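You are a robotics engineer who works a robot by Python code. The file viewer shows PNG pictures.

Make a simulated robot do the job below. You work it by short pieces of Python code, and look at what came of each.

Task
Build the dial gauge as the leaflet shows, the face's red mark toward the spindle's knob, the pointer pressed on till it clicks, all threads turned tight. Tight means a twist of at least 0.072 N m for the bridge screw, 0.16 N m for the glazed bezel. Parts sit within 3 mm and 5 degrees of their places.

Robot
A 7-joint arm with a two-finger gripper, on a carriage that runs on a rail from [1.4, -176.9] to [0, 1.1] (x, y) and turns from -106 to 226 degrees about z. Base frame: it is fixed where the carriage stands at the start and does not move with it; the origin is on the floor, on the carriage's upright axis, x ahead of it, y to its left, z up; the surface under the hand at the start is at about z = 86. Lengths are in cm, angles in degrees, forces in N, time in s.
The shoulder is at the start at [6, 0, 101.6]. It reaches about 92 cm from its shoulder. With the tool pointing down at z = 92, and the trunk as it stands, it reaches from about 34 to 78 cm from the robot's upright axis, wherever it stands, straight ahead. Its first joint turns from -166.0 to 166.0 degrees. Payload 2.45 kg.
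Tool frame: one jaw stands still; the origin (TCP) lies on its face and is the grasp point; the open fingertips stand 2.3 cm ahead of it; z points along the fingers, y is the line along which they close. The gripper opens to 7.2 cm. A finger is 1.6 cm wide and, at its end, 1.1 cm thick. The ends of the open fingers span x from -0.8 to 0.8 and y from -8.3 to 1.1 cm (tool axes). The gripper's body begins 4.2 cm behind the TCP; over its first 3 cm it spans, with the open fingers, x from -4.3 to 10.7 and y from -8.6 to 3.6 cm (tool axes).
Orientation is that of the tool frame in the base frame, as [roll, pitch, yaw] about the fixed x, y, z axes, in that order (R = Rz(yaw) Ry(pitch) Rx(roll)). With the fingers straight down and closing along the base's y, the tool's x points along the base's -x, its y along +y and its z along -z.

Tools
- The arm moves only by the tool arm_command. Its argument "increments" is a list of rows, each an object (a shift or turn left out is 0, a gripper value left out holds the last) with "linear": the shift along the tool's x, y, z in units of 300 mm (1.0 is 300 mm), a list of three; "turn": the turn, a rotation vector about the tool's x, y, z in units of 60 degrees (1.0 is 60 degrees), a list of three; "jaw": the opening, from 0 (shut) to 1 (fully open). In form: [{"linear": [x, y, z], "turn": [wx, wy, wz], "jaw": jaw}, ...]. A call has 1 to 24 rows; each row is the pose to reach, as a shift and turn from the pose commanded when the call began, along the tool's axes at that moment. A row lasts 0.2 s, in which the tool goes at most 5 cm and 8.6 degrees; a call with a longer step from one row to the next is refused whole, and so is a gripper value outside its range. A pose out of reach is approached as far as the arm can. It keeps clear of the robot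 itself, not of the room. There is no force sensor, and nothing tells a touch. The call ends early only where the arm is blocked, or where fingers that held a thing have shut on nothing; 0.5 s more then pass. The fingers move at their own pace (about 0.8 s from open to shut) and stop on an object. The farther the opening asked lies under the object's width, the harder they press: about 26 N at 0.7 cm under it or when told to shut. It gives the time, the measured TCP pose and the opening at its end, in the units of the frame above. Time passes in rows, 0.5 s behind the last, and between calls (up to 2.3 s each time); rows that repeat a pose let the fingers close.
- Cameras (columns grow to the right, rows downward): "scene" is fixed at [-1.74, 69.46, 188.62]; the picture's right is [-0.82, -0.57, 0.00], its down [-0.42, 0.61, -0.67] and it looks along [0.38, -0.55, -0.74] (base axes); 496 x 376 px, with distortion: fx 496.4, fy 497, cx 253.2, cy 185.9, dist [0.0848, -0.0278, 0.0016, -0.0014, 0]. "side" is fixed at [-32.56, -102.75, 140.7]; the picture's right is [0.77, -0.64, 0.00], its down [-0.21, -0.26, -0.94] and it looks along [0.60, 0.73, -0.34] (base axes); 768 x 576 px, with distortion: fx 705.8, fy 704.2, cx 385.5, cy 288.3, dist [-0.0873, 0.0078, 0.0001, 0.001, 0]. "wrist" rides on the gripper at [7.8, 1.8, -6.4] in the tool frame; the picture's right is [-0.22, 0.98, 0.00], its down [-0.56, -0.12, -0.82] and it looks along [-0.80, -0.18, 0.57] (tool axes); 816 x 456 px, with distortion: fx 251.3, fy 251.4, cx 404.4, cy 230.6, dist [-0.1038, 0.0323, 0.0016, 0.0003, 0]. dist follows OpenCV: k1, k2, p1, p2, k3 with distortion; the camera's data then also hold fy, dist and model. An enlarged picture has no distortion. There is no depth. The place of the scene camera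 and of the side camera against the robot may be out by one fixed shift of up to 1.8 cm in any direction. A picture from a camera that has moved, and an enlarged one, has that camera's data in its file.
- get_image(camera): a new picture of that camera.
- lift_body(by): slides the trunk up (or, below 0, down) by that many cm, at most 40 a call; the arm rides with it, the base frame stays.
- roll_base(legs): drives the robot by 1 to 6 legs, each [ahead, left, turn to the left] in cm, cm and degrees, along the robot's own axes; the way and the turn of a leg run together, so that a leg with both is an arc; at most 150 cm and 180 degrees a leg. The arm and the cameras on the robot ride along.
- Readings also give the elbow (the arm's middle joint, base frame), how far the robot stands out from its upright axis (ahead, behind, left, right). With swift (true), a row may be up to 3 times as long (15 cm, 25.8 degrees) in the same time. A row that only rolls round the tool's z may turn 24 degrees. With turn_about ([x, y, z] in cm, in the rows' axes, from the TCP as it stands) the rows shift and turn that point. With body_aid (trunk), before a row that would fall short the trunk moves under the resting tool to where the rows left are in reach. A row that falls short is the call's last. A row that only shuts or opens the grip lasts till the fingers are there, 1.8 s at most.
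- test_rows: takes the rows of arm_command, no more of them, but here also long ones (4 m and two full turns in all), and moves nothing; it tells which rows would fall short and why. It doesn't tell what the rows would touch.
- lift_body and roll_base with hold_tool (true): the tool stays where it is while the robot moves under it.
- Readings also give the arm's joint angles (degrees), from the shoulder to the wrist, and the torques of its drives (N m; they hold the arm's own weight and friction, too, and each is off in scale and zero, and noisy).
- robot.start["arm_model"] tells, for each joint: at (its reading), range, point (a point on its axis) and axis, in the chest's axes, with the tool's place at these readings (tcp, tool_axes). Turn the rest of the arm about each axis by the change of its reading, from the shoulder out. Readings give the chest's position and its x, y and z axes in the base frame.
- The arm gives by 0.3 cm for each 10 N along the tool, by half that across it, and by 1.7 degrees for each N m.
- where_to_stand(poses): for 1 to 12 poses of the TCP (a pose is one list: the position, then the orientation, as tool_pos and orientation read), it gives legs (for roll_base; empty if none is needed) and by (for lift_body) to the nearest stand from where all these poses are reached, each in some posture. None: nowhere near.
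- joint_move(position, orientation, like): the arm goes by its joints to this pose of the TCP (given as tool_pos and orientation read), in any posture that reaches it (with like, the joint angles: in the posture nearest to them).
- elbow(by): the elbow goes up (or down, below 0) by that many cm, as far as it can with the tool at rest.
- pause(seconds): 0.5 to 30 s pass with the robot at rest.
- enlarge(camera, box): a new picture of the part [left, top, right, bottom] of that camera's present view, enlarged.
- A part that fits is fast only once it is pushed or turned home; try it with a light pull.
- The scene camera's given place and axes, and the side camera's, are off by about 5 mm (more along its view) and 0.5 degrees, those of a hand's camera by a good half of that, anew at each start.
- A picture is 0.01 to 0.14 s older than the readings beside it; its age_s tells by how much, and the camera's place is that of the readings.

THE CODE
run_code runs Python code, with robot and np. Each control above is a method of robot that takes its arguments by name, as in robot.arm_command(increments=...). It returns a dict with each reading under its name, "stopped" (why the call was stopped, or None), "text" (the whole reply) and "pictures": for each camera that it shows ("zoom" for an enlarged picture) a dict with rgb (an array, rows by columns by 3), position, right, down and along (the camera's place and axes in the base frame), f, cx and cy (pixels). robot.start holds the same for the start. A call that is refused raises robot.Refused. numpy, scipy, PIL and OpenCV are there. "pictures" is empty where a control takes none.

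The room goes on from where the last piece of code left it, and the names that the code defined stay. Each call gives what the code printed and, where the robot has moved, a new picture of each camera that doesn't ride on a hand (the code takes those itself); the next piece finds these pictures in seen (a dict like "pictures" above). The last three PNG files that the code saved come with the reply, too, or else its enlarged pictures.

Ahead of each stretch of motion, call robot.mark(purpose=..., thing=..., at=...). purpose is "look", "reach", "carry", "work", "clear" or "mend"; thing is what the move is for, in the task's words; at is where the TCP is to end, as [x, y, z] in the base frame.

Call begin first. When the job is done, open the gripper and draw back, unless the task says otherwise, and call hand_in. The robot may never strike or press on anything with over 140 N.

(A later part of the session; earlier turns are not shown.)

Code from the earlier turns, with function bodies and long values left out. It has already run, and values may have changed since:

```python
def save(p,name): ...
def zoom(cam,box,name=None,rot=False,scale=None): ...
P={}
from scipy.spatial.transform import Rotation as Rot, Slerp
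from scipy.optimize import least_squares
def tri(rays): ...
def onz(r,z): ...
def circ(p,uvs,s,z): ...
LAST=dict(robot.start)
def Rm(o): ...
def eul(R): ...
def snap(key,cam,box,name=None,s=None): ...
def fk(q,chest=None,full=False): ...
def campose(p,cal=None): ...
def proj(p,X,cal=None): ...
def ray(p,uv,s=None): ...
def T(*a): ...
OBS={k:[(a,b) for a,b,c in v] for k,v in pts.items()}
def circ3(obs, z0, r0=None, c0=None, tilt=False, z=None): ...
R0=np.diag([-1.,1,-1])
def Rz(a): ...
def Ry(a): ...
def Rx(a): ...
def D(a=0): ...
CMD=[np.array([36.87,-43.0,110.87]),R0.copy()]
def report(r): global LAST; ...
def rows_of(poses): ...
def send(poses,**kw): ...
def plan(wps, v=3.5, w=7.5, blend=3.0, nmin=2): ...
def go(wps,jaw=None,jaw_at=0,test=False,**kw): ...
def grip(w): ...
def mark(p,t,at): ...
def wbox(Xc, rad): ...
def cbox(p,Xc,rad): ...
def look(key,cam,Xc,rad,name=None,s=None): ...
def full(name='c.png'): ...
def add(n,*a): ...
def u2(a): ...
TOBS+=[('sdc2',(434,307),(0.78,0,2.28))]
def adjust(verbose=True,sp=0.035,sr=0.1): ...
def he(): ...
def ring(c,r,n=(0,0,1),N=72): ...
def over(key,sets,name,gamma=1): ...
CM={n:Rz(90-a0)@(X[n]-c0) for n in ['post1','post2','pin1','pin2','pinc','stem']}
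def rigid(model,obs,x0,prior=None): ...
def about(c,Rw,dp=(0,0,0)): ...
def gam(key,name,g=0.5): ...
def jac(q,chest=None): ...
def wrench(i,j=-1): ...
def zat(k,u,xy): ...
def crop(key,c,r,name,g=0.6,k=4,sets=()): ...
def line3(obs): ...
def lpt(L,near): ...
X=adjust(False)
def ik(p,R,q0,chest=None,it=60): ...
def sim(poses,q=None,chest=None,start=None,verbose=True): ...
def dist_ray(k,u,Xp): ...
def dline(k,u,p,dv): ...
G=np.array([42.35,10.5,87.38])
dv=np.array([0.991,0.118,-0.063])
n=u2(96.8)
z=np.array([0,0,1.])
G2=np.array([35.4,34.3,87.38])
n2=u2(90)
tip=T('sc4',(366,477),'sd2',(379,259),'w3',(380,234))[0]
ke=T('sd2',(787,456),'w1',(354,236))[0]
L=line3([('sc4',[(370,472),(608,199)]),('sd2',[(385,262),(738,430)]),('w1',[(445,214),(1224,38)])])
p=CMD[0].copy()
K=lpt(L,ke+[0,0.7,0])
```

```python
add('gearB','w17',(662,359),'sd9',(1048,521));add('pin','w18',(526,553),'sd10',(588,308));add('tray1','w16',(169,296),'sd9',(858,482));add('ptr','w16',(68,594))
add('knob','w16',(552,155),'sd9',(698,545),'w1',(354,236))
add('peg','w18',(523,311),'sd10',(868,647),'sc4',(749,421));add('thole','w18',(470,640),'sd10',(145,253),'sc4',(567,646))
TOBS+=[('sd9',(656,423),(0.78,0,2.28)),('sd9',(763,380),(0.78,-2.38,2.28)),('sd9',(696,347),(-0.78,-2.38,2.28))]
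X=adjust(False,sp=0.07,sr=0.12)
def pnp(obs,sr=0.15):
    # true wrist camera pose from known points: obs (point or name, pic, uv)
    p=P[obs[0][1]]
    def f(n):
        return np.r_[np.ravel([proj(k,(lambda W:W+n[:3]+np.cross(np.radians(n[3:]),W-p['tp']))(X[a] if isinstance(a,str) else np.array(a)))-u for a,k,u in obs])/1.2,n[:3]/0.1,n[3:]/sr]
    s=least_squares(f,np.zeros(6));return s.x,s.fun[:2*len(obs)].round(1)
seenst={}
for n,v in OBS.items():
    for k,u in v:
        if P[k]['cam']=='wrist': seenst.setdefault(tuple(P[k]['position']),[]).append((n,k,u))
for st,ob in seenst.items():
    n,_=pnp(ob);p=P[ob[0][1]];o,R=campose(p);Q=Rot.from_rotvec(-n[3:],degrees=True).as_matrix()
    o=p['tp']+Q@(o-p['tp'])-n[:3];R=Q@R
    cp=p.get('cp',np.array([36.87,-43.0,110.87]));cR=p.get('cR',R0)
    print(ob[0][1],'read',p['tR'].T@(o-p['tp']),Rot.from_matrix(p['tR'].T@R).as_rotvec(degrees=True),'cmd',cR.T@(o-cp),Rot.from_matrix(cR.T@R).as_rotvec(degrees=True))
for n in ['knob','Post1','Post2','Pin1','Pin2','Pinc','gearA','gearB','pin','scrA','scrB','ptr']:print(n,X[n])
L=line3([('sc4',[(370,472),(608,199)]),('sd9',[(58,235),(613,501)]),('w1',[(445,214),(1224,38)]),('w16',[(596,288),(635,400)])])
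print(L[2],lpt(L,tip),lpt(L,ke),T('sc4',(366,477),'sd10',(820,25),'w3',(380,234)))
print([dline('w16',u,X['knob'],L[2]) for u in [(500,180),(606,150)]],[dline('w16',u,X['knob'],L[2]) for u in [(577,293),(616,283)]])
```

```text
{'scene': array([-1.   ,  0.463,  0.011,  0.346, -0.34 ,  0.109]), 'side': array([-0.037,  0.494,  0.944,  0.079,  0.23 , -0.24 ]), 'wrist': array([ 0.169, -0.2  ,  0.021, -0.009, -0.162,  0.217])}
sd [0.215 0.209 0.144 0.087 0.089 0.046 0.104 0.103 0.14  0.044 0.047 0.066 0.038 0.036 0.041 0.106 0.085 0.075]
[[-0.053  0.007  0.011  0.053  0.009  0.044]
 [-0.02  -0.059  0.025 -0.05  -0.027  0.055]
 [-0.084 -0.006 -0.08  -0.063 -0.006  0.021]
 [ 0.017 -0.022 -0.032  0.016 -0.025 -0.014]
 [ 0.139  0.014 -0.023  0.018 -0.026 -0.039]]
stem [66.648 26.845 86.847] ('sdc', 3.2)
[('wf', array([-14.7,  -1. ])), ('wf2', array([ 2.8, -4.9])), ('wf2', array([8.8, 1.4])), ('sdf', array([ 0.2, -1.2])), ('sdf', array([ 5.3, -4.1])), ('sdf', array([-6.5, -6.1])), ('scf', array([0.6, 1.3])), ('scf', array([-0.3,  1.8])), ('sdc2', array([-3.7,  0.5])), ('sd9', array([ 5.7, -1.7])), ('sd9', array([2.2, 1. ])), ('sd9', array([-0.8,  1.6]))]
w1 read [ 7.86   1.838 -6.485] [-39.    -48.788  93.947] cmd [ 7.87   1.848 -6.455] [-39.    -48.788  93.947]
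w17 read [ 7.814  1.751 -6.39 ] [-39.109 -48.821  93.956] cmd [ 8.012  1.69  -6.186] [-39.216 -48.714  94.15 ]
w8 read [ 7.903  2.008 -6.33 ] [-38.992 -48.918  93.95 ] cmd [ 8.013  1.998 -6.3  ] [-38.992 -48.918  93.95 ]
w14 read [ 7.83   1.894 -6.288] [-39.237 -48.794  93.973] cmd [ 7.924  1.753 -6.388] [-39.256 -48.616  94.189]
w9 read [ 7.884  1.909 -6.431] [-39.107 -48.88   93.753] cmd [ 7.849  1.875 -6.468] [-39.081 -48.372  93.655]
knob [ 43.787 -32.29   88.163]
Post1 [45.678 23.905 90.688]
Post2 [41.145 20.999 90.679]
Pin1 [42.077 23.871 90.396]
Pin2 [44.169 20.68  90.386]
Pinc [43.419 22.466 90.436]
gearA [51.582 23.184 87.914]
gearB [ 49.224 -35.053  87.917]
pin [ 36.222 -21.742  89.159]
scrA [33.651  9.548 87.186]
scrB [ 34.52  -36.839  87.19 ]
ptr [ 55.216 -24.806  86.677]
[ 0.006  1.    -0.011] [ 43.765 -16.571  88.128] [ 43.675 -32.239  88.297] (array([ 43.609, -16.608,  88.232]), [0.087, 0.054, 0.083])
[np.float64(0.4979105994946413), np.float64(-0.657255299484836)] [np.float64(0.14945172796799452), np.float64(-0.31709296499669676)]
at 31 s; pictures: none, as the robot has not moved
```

```python
CASE,res=rigid(CM,[('post1','sc10',(364,313)),('post2','sc10',(664,323)),('pin1','sc10',(526,419)),('pin2','sc10',(542,240)),('pinc','sc10',(514,326)),('stem','sc10',(254,671)),('bush','sd7',(820,513)),('post1','sd7',(675,228))],np.array([43.4,22.5,88.4,0,0,0]),np.array([1,1,1,.1,.1,5]))
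print(CASE,res)
mark('reach','spindle',[43.05,-31.55,90.1])
go([((42.75,-31.55,91.5),D(90.2)),((43.05,-31.55,90.1),D(90.2))],v=1.5,blend=0.8)
grip(0)
p=CMD[0].copy()
mark('carry','spindle',[42.9,1.2,91.1])
go([(p+[0,0,3.5],D(90.2)),((43.0,-4,93.6),D(90.7)),((43.0,0.9,91.1),D(90.7))],v=3.5,blend=2)
he()
look('sd11','side',(43.5,9,89.2),9,'a.png');look('sc13','scene',(43.5,12,89.2),9,'b.png');look('sd12','side',(43.5,16.5,89.2),3,'c.png')
```

```text
[43.403 22.475 88.446  0.055  0.05   0.461] [-1.4  0.6  0.4  1.8  1.5 -0.3  1.1 -0.4  1.   1.1 -1.  -0.4  1.3 -1.1  0.4  0. ]
t 32.1 pos [ 42.91 -31.55  90.04] err [-0.14  0.   -0.06] rot [-0.   0.2 -0.3] w 2.36 
   q [61.4, 39.0, 29.3, 108.8, -41.1, 46.4, -116.7] tau [0.08, -25.97, 3.78, -7.75, 0.14, -0.11, -0.01] chest [-0.08, -0.02, 101.55]
t 32.9 pos [ 42.93 -31.57  90.04] err [-0.12 -0.02 -0.06] rot [-0.1  0.1  0.2] w 1.08 
   q [61.5, 39.0, 29.4, 108.8, -41.2, 46.4, -117.1] tau [-0.33, -25.25, 4.04, -7.59, 0.12, 0.0, -0.06] chest [-0.08, -0.02, 101.55]
t 36.0 pos [42.94  0.8  91.23] err [-0.06 -0.1   0.13] rot [ 0.1 -0.2  0.1] w 1.08 
   q [25.0, 27.1, 32.2, 131.4, -38.8, 33.0, -67.7] tau [-0.03, -19.12, 2.65, -6.54, -0.05, -0.13, 0.03] chest [-0.08, -0.03, 101.5]
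cam vs read [ 7.816  1.667 -6.41 ] [-38.977 -48.793  93.679] vs cmd [ 7.929  1.737 -6.52 ] [-38.957 -48.971  93.463]
at 36 s; pictures: scene, side, a.png, b.png, c.png
```

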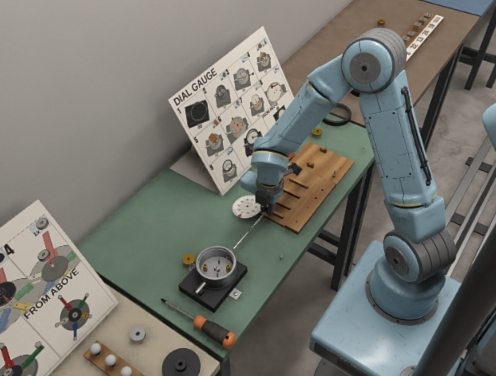

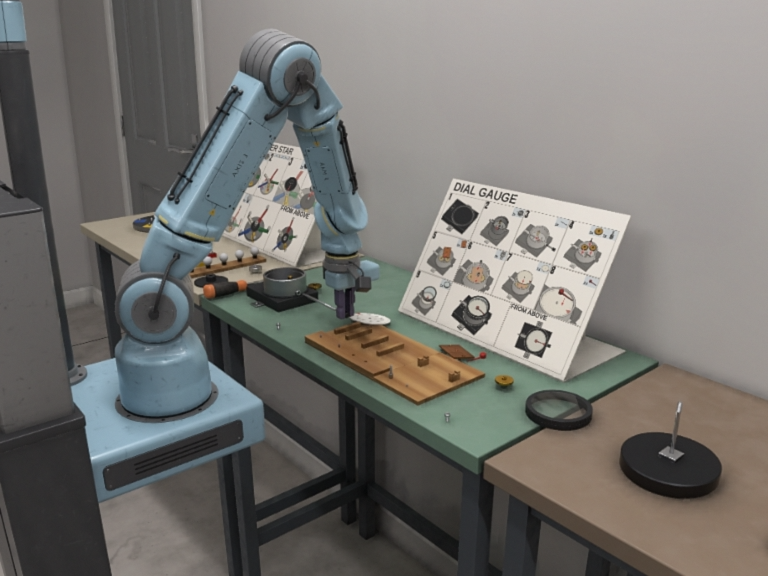

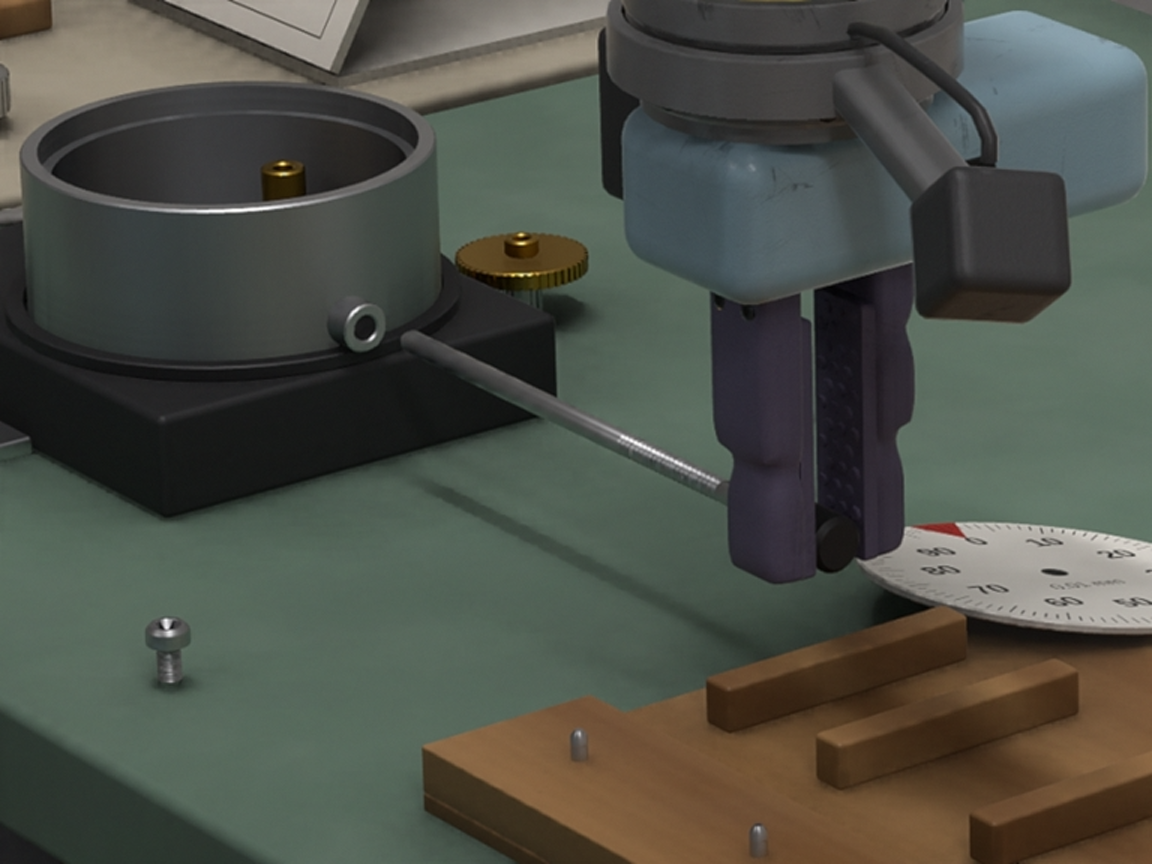

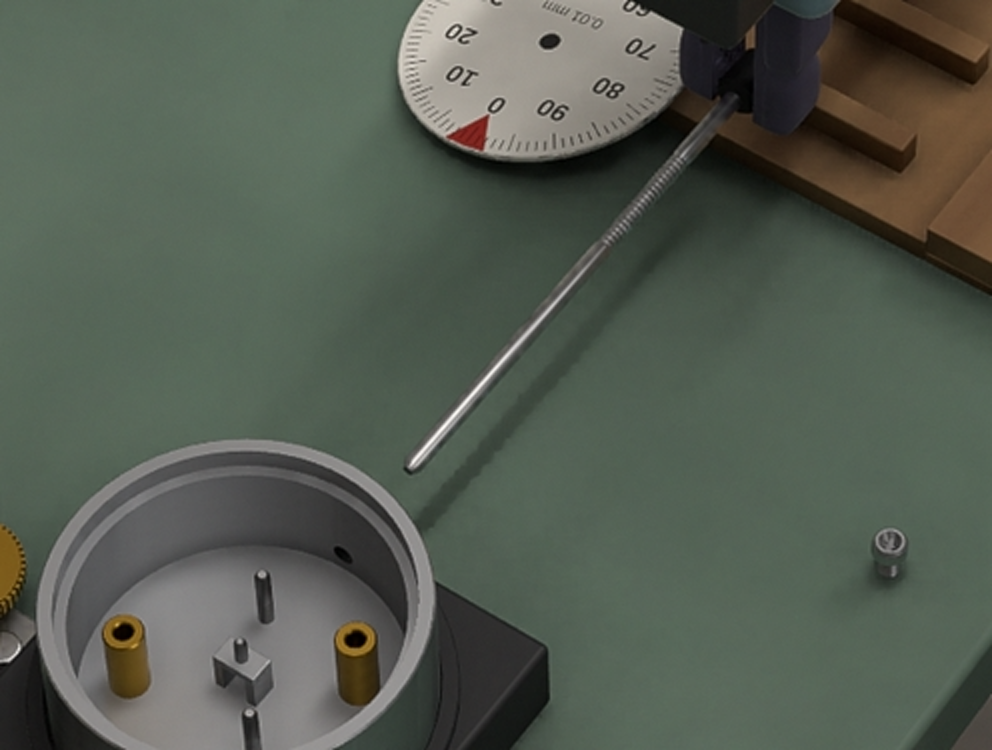

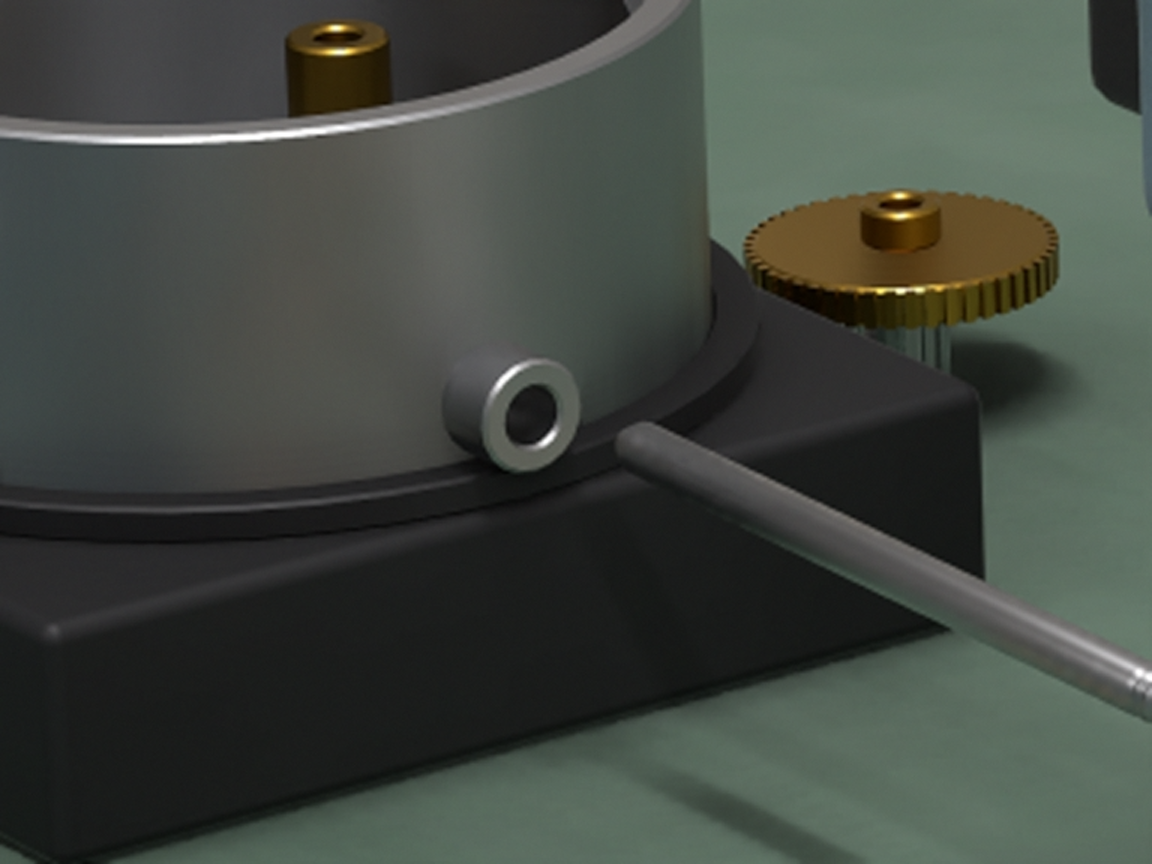

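```python
RC=Rot.from_rotvec(CASE[3:],degrees=True).as_matrix()
def cw(v): return CASE[:3]+RC@np.array(v,float)
print('bush',cw(CM['bush']),proj('sd12',cw(CM['bush'])),proj('sc13',cw((0,-3.93,0.8))),proj('sc10',cw((0,-3.93,0.8))),proj('w15',cw((0,3.93,0.8))),proj('w15',cw(CM['bush'])))
look('sc14','scene',(43.5,15.5,89.2),3.5)
L=line3([('sc13',[(411,468),(731,101)]),('sd11',[(408,339),(729,494)])]);a=lpt(L,(43.5,16,89));b=lpt(L,(43.5,1,89));print(L[2],a,b)
print(T('sc13',(408,471),'sd12',(617,438)))
def cyl(key,a,b,r,N=12):
    o,_=campose(P[key]);a=np.array(a);b=np.array(b);n=np.cross(b-a,a-o);n/=np.linalg.norm(n)
    return [a+(b-a)*t+s*r*n for t in np.linspace(0,1,N) for s in (-1,1)]
over('sc14',[cyl('sc14',a,b,0.225,30),ring(cw((0,-3.93,0.8)),0.27,(0,1,0),12)],'a.png',0.7)
over('sd12',[cyl('sd12',a,b,0.225,30),ring(cw((0,-5.3,0.8)),0.27,(0,1,0),12)],'b.png',0.7)
save(np.vstack([crop('sc13',(690,150),(150,70),None,0.7,3,[cyl('sc13',a,b,0.225,30)]),crop('sd11',(740,500),(150,80),None,0.7,3,[cyl('sd11',a,b,0.225,30),ring(lpt(L,(43.5,0.15,89)),0.58,(0,1,0),16)])]),'c.png')
```

```text
bush [43.447 17.175 89.241] [532.728 412.068] [343.25  554.651] [648.353 213.684] [836.249 318.982] [239.125 389.188]
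[-0.008  1.     0.007] [43.546 15.998 89.364] [43.662  0.999 89.257]
(array([43.514, 15.81 , 89.377]), [0.033, 0.033])
at 36 s; pictures: a.png, b.png, c.png
```

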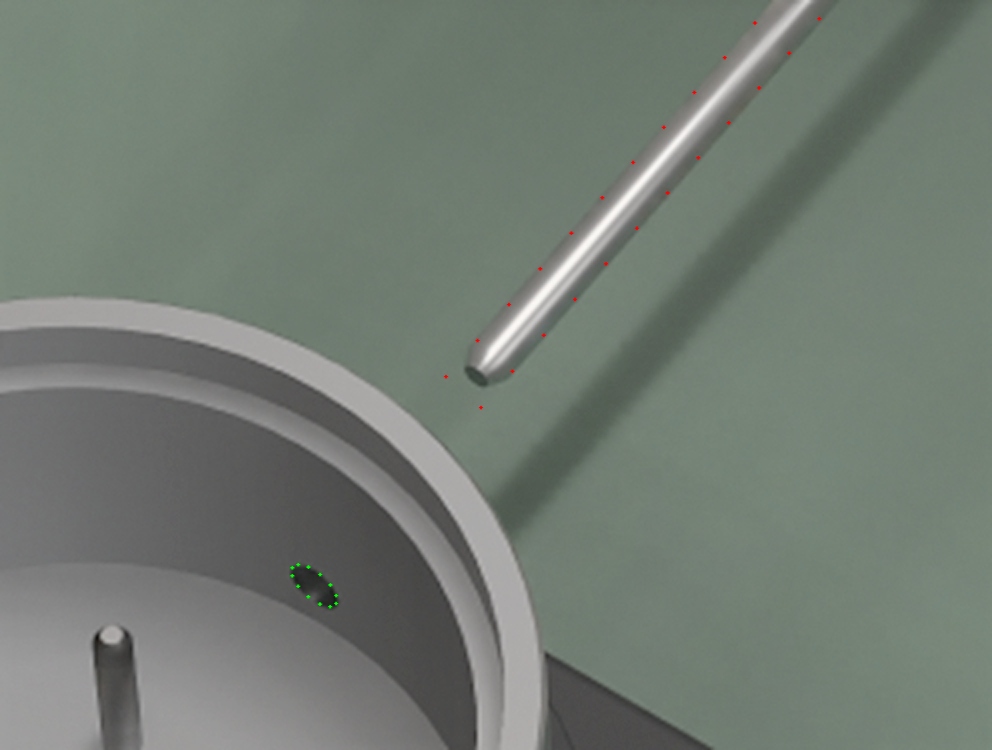

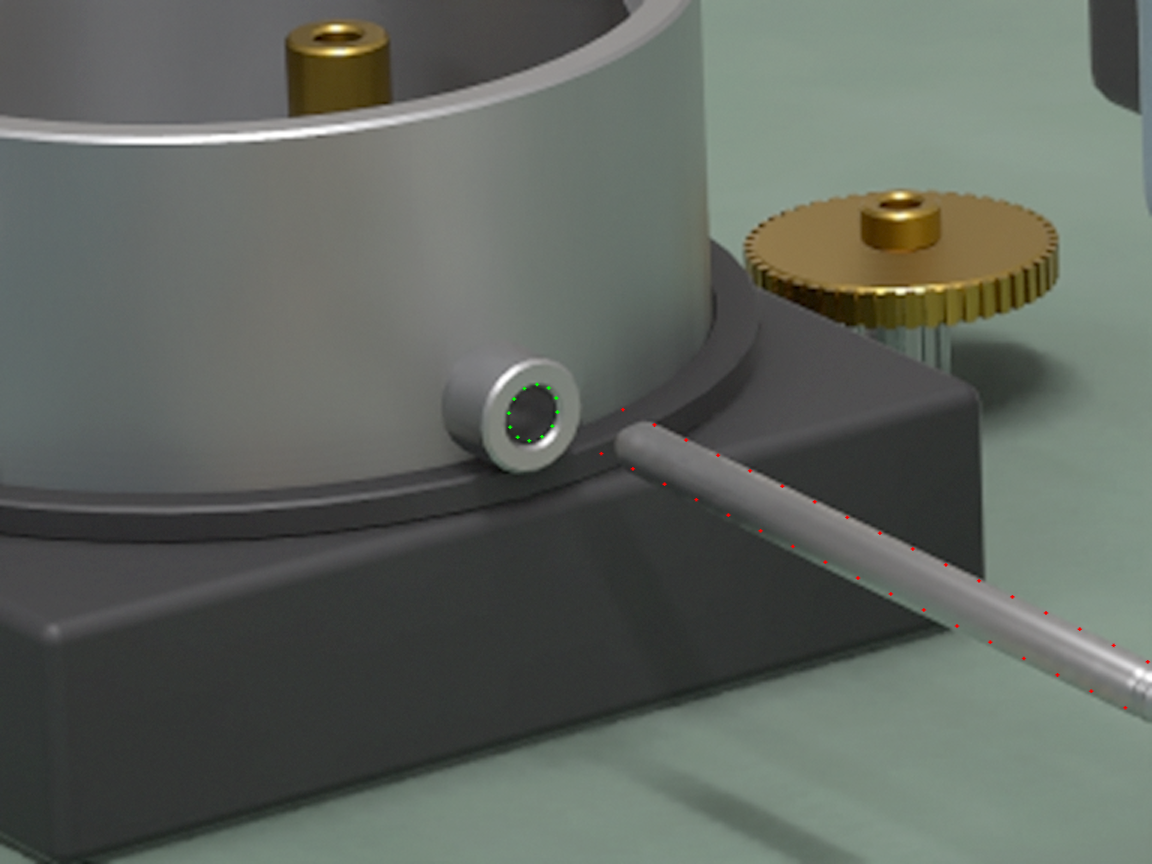

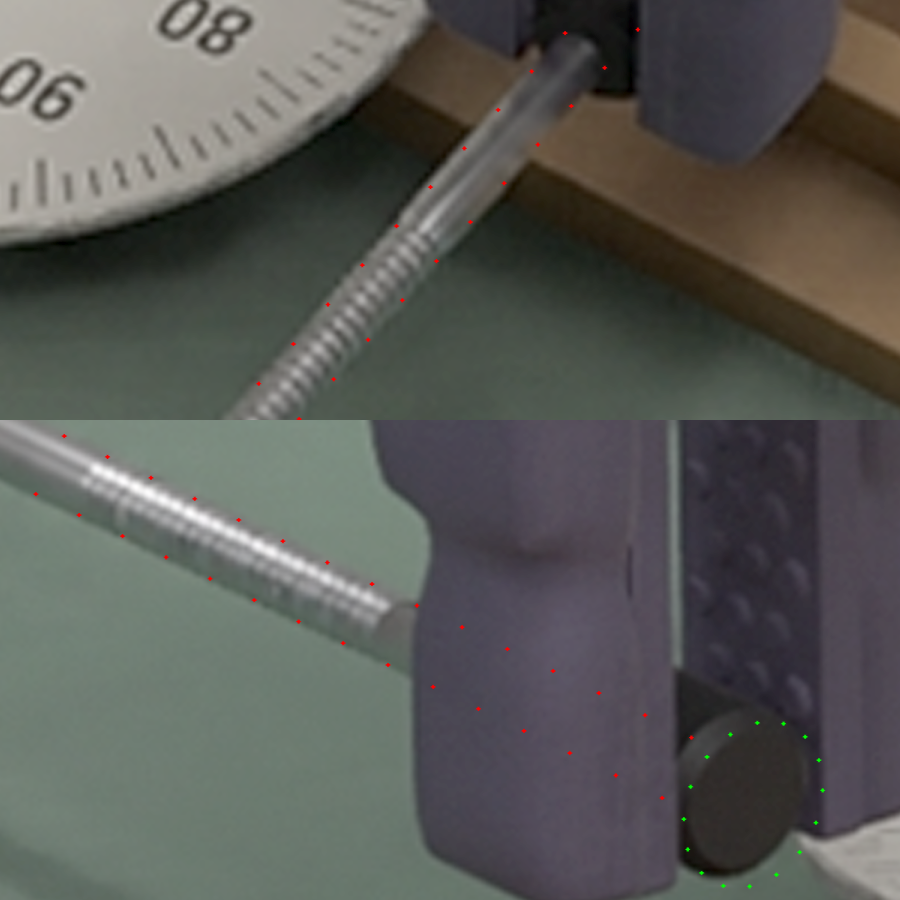

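```python
dy=RC[:,1].copy();dy[2]=0
p1,R1=about((43.65,1,89.24),Rx(-0.42),np.array([-0.08,0,-0.01])+0.7*dy)
mark('carry','spindle',p1+1.0*dy)
go([(p1,R1),(p1+1.0*dy,R1)],v=0.6,blend=0.3)
print(wrench(-2))
look('sd13','side',(43.5,16.5,89.2),3);look('sc15','scene',(43.5,15.5,89.2),3.5)
a=cw((0,-5.3,0.8));b=cw((0,-20,0.8))
over('sc15',[cyl('sc15',a,b,0.22,30)],'a.png',0.7);over('sd13',[cyl('sd13',a,b,0.22,30)],'b.png',0.7)
```

```text
t 37.4 pos [42.86  2.48 91.19] err [-0.05 -0.13  0.1 ] rot [0.22 0.2  0.3 ] w 1.08 
   q [22.0, 27.3, 31.9, 131.2, -39.0, 33.5, -65.2] tau [0.16, -18.88, 3.0, -5.56, 0.12, -0.09, -0.13] chest [-0.08, -0.01, 101.5]
[ 2.6   0.59 -0.65 -0.63  0.07 -0.16]
at 37 s; pictures: scene, side, a.png, b.png
```

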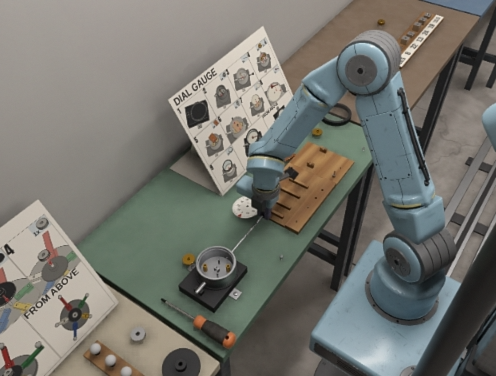

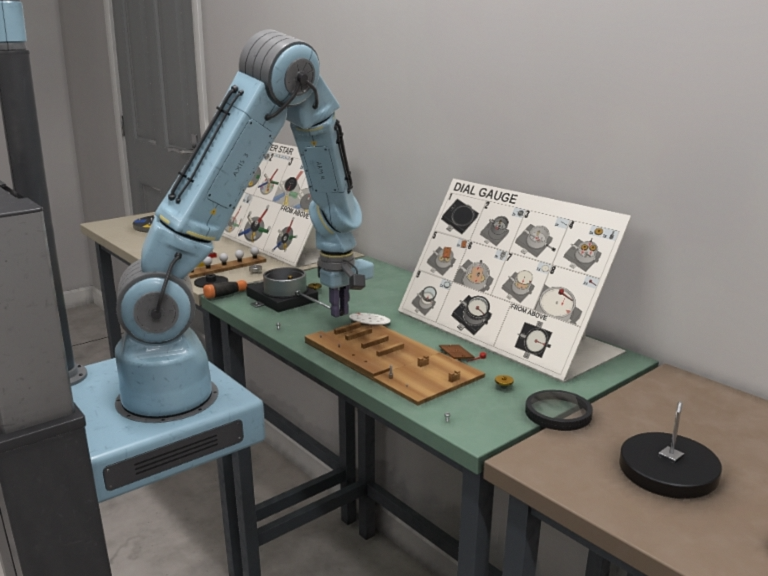

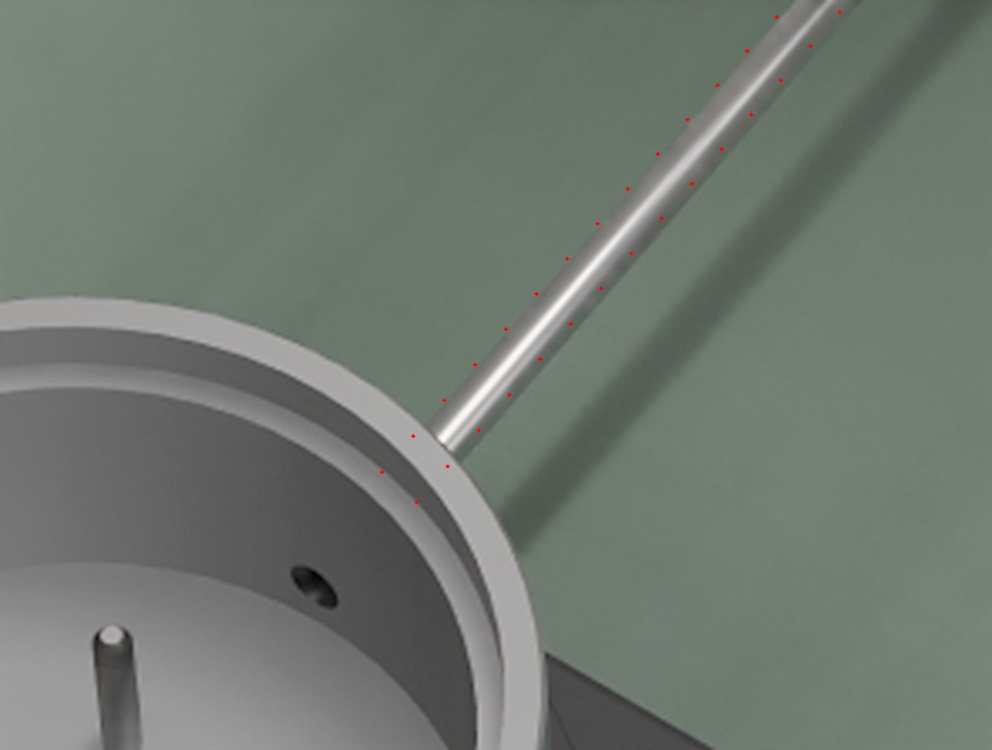

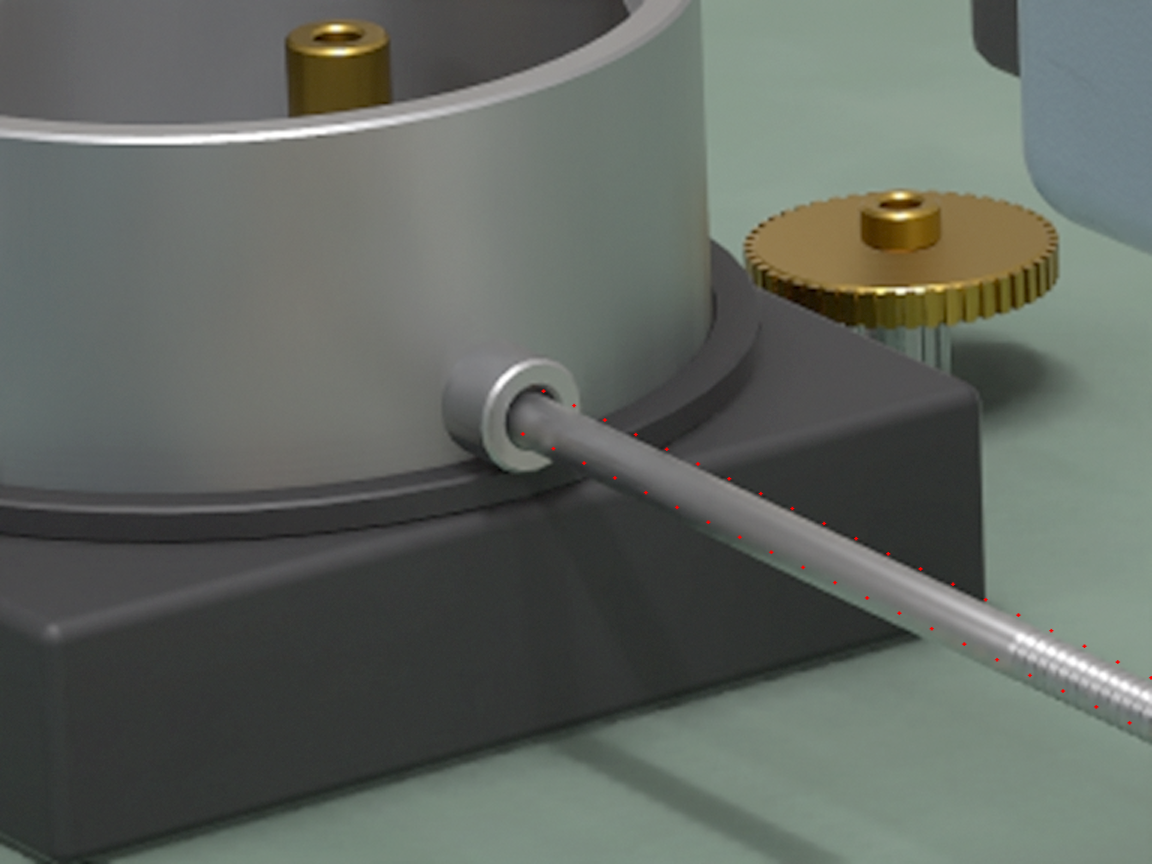

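```python
p=CMD[0]+[0.03,0,0]
mark('work','spindle',p+14*dy)
go([(p+8.5*dy,CMD[1])],v=1.0)
print(wrench(-2))
look('sd13','side',(43.5,15,89.2),4.5);look('sc15','scene',(43.5,23.5,89.2),5)
a=cw((0,3.93,0.8));b=cw((0,-12,0.8))
over('sc15',[cyl('sc15',a,b,0.22,30)],'a.png',0.7);over('sd13',[cyl('sd13',a,b,0.22,30)],'b.png',0.7);full()
```

```text
t 40.1 pos [42.77 11.08 90.96] err [-0.1  -0.03 -0.13] rot [-0.18 -0.11  0.1 ] w 1.08 
   q [7.8, 28.5, 31.0, 128.7, -39.5, 34.9, -52.7] tau [-0.23, -19.52, 3.27, -6.76, 0.1, 0.0, -0.17] chest [-0.08, -0.03, 101.49]
[-2.94 -1.55 -2.58  0.36 -0.64 -0.03]
at 40 s; pictures: scene, side, a.png, b.png, c.png
```

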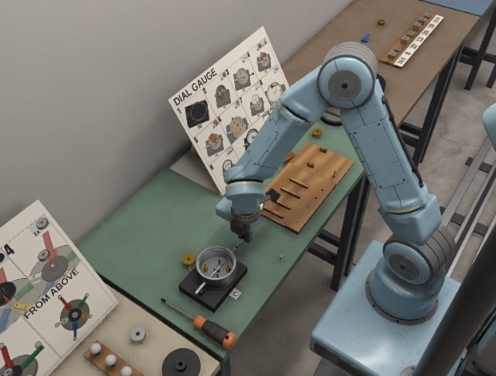

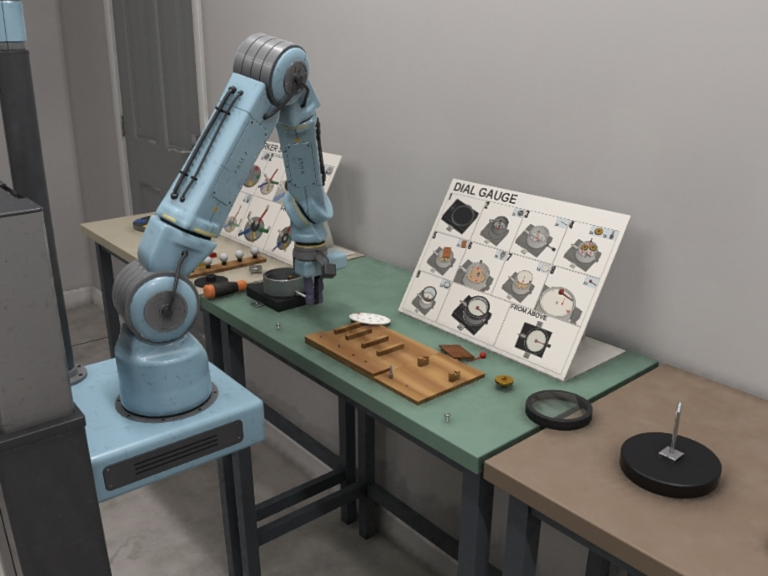

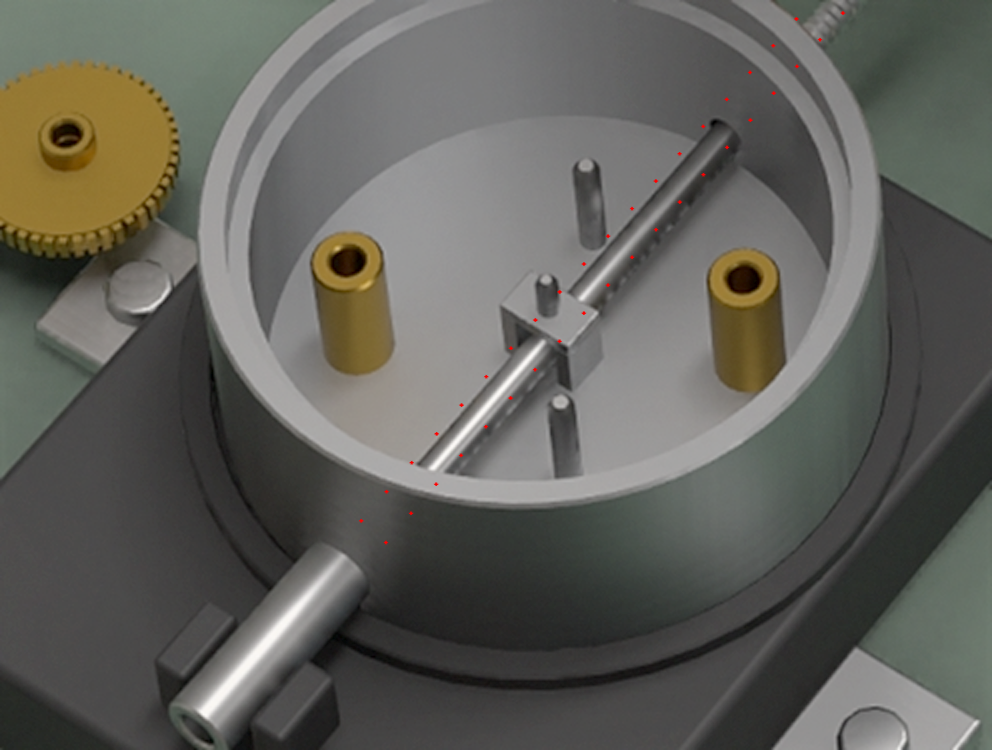

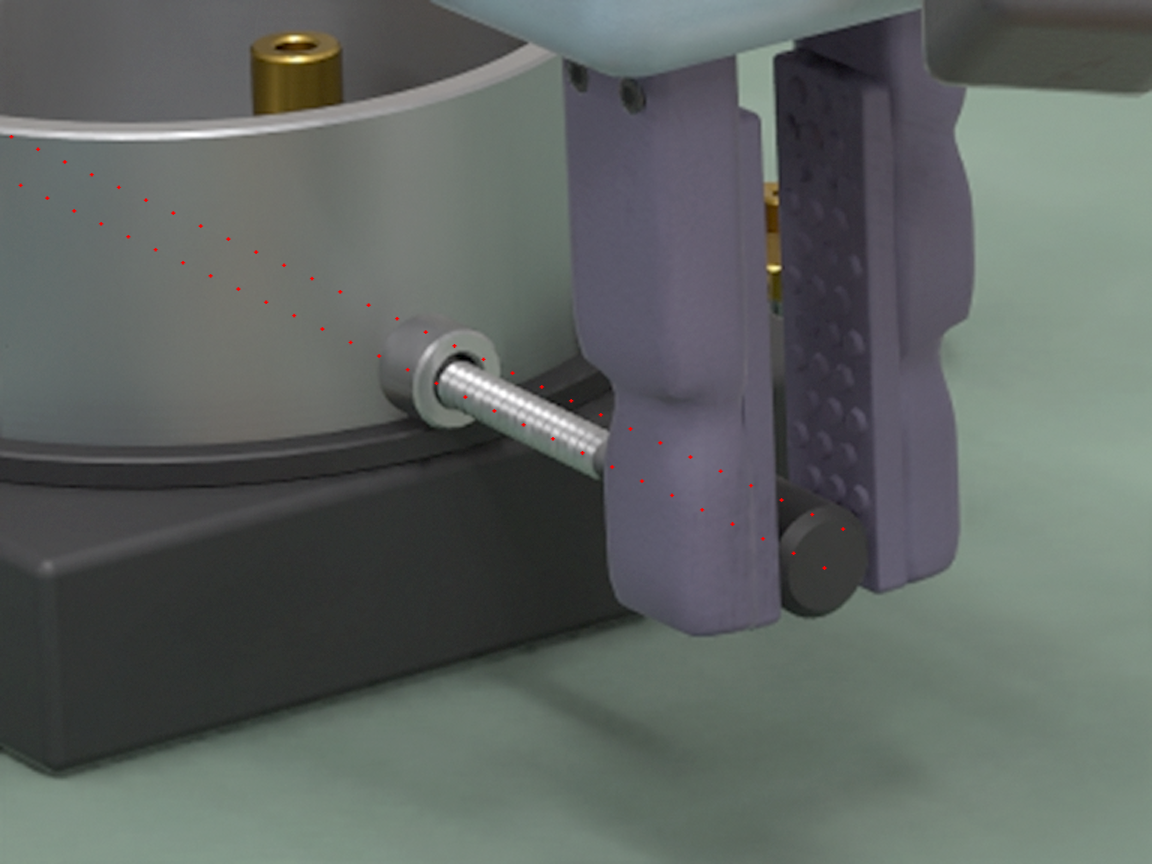

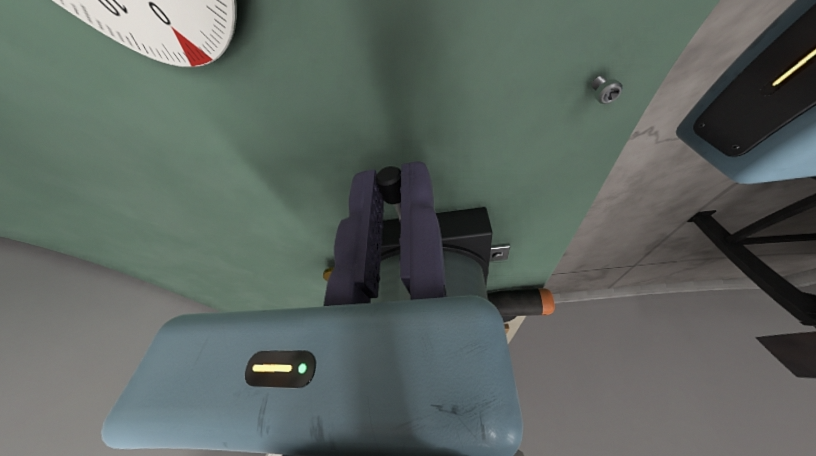

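```python
look('w19','wrist',X['scrA'],1.5,'c.png')
p=CMD[0]+[0.03,0,0.08]
go([(p+0.3*dy,CMD[1]),(p+5.3*dy,CMD[1])],v=0.7,blend=0.2)
print(wrench(-2))
look('sd13','side',(43.5,16.5,89.2),3.5,'b.png');look('w20','wrist',(43.5,16.8,89.2),2);gam('w20','a.png',0.6)
```

```text
t 42.4 pos [42.82 16.54 91.21] err [-0.04  0.13  0.04] rot [-0.08 -0.11  0.2 ] w 1.08 
   q [0.2, 30.1, 30.9, 125.0, -39.6, 37.5, -47.3] tau [-0.32, -21.19, 2.91, -6.49, -0.01, -0.13, -0.12] chest [-0.07, -0.01, 101.5]
[ 3.1   2.43 -2.55 -0.35  0.9   0.05]
at 42 s; pictures: scene, side, c.png, b.png, a.png
```

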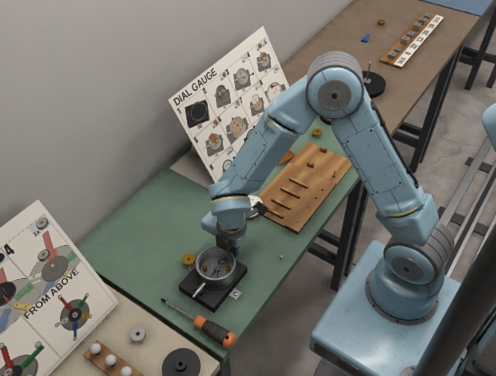

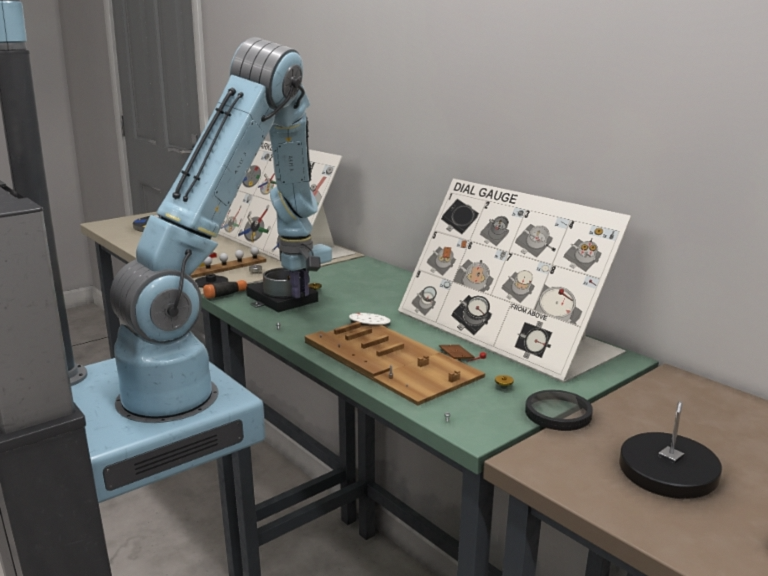

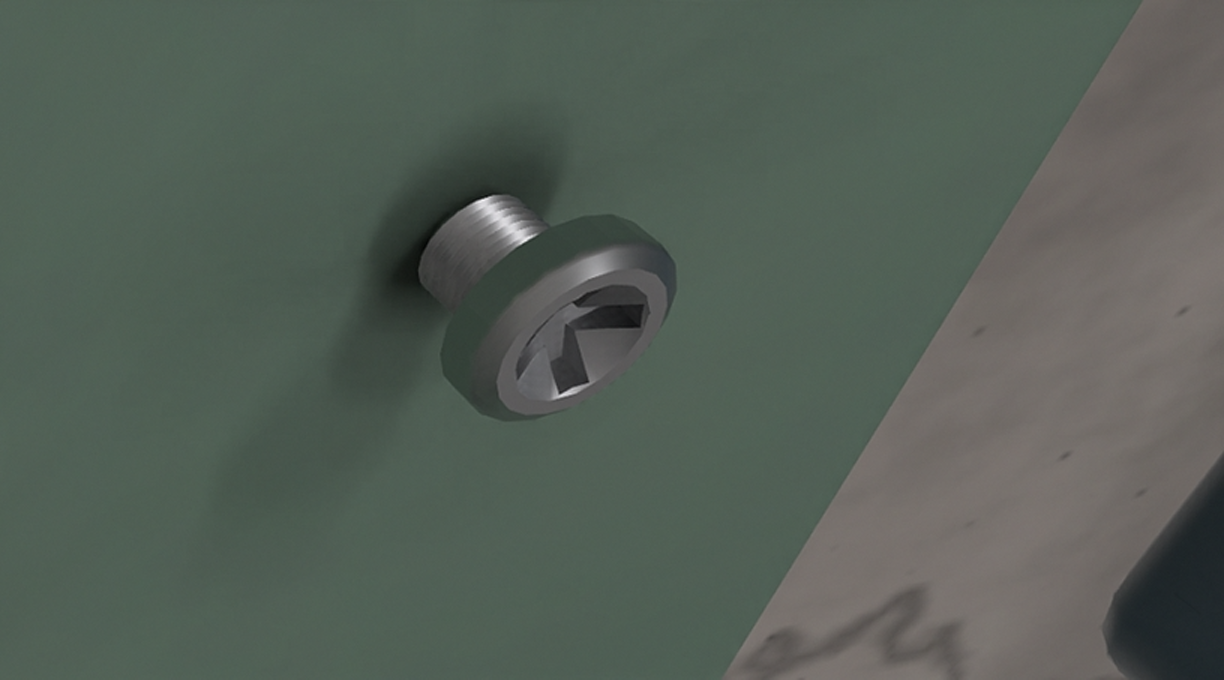

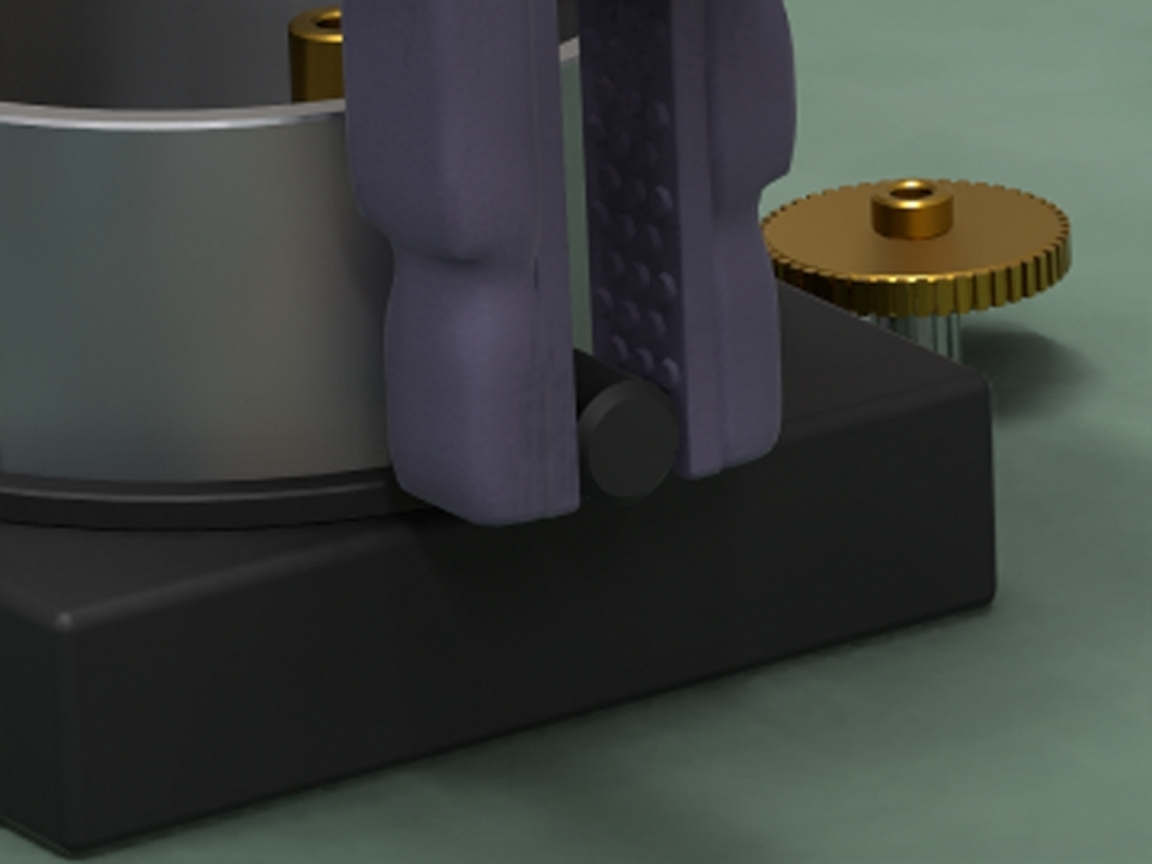

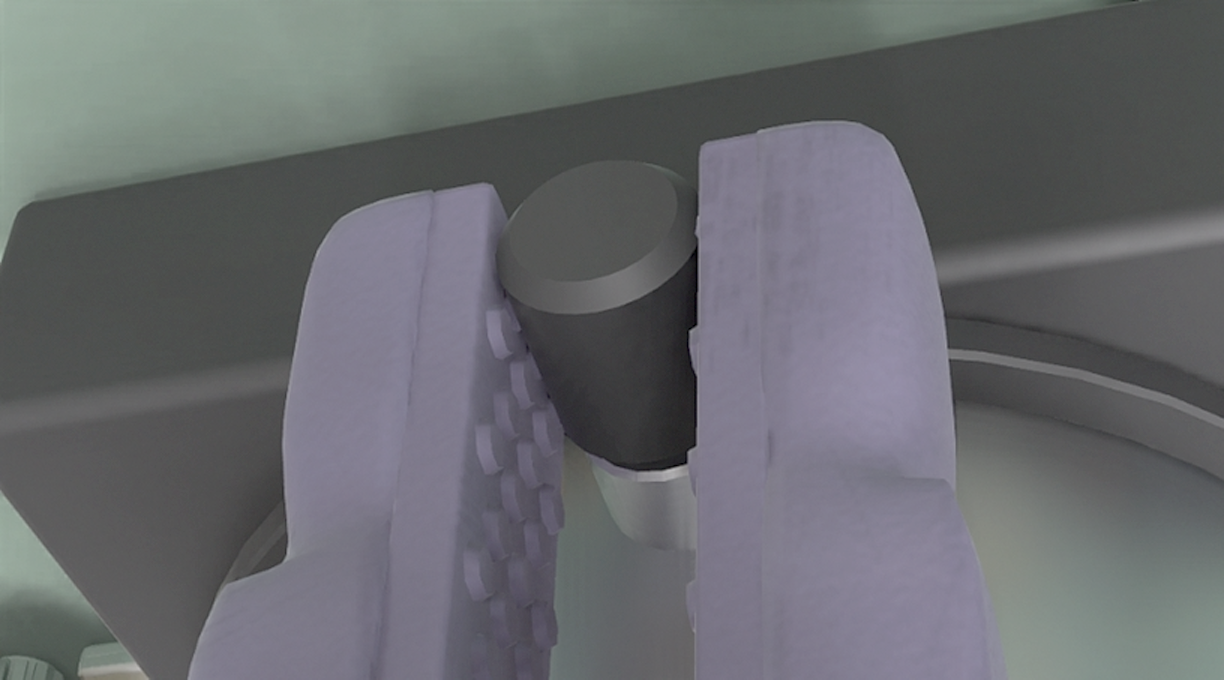

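```python
p=CMD[0].copy();R=CMD[1]
mark('work','spindle',p+0.15*dy)
send([[p+0.15*dy,R],[p+0.17*dy,R]])
print(wrench(-2));look('w20','wrist',(43.5,16.8,89.2),2)
mark('clear','spindle',p+[0,-0.5,4])
grip(1.6)
GA=X['gearA'].copy()
mark('reach','gear',GA+[-0.45,0,2.05])
go([(p+[-0.2,-0.15,0.3],R),(p+[-0.2,-0.6,4.3],R),(GA+[-0.75,0,7.3],D(90)),(GA+[-0.75,0,2.9],D(90))],v=2.5,blend=1.5)
def tool(v): return np.array(LAST['tool_pos'])+np.atleast_2d(v)@Rm(LAST['orientation']).T
def pads(w=None):
    w=LAST['gripper_width'] if w is None else w
    return tool([(x,y,2.3) for x in(.78,-.78) for y in (0,-w)])
look('w21','wrist',GA+[0,0,0],2.5);look('sd14','side',GA,3.5);look('sc16','scene',GA+[-3,3,0],8)
for k,n in zip(['w21','sd14','sc16'],'abc'): over(k,[pads(),ring(GA,0.4,N=12),ring(GA-[0,0,.35],1.55,N=24)],n+'.png',0.7)
```

```text
t 42.8 pos [42.83 16.55 91.21] err [-0.02 -0.03  0.04] rot [-0.18 -0.01  0.1 ] w 1.08 
   q [0.0, 30.1, 30.8, 124.9, -39.6, 37.7, -47.1] tau [-0.41, -21.37, 4.07, -7.32, 0.31, -0.46, -0.17] chest [-0.08, -0.05, 101.5]
[-0.99 -1.75 -1.82 -0.5  -0.46 -0.05]
t 43.4 pos [42.86 16.54 91.21] err [ 0.01 -0.04  0.04] rot [ 0.02  0.3  -0.1 ] w 1.55 
   q [0.4, 30.3, 31.2, 124.8, -39.2, 37.9, -47.7] tau [-0.83, -21.48, 4.61, -8.04, 0.37, -0.5, -0.07] chest [-0.09, -0.04, 101.5]
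t 45.8 pos [50.86 23.27 90.82] err [0.03 0.09 0.01] rot [ 0.  -0.1  0.3] w 1.55 
   q [-6.3, 40.0, 30.2, 104.9, -41.6, 49.8, -51.2] tau [-0.25, -26.05, 4.26, -7.88, -0.02, -0.11, -0.12] chest [-0.08, -0.02, 101.5]
at 46 s; pictures: scene, side, a.png, b.png, c.png
```

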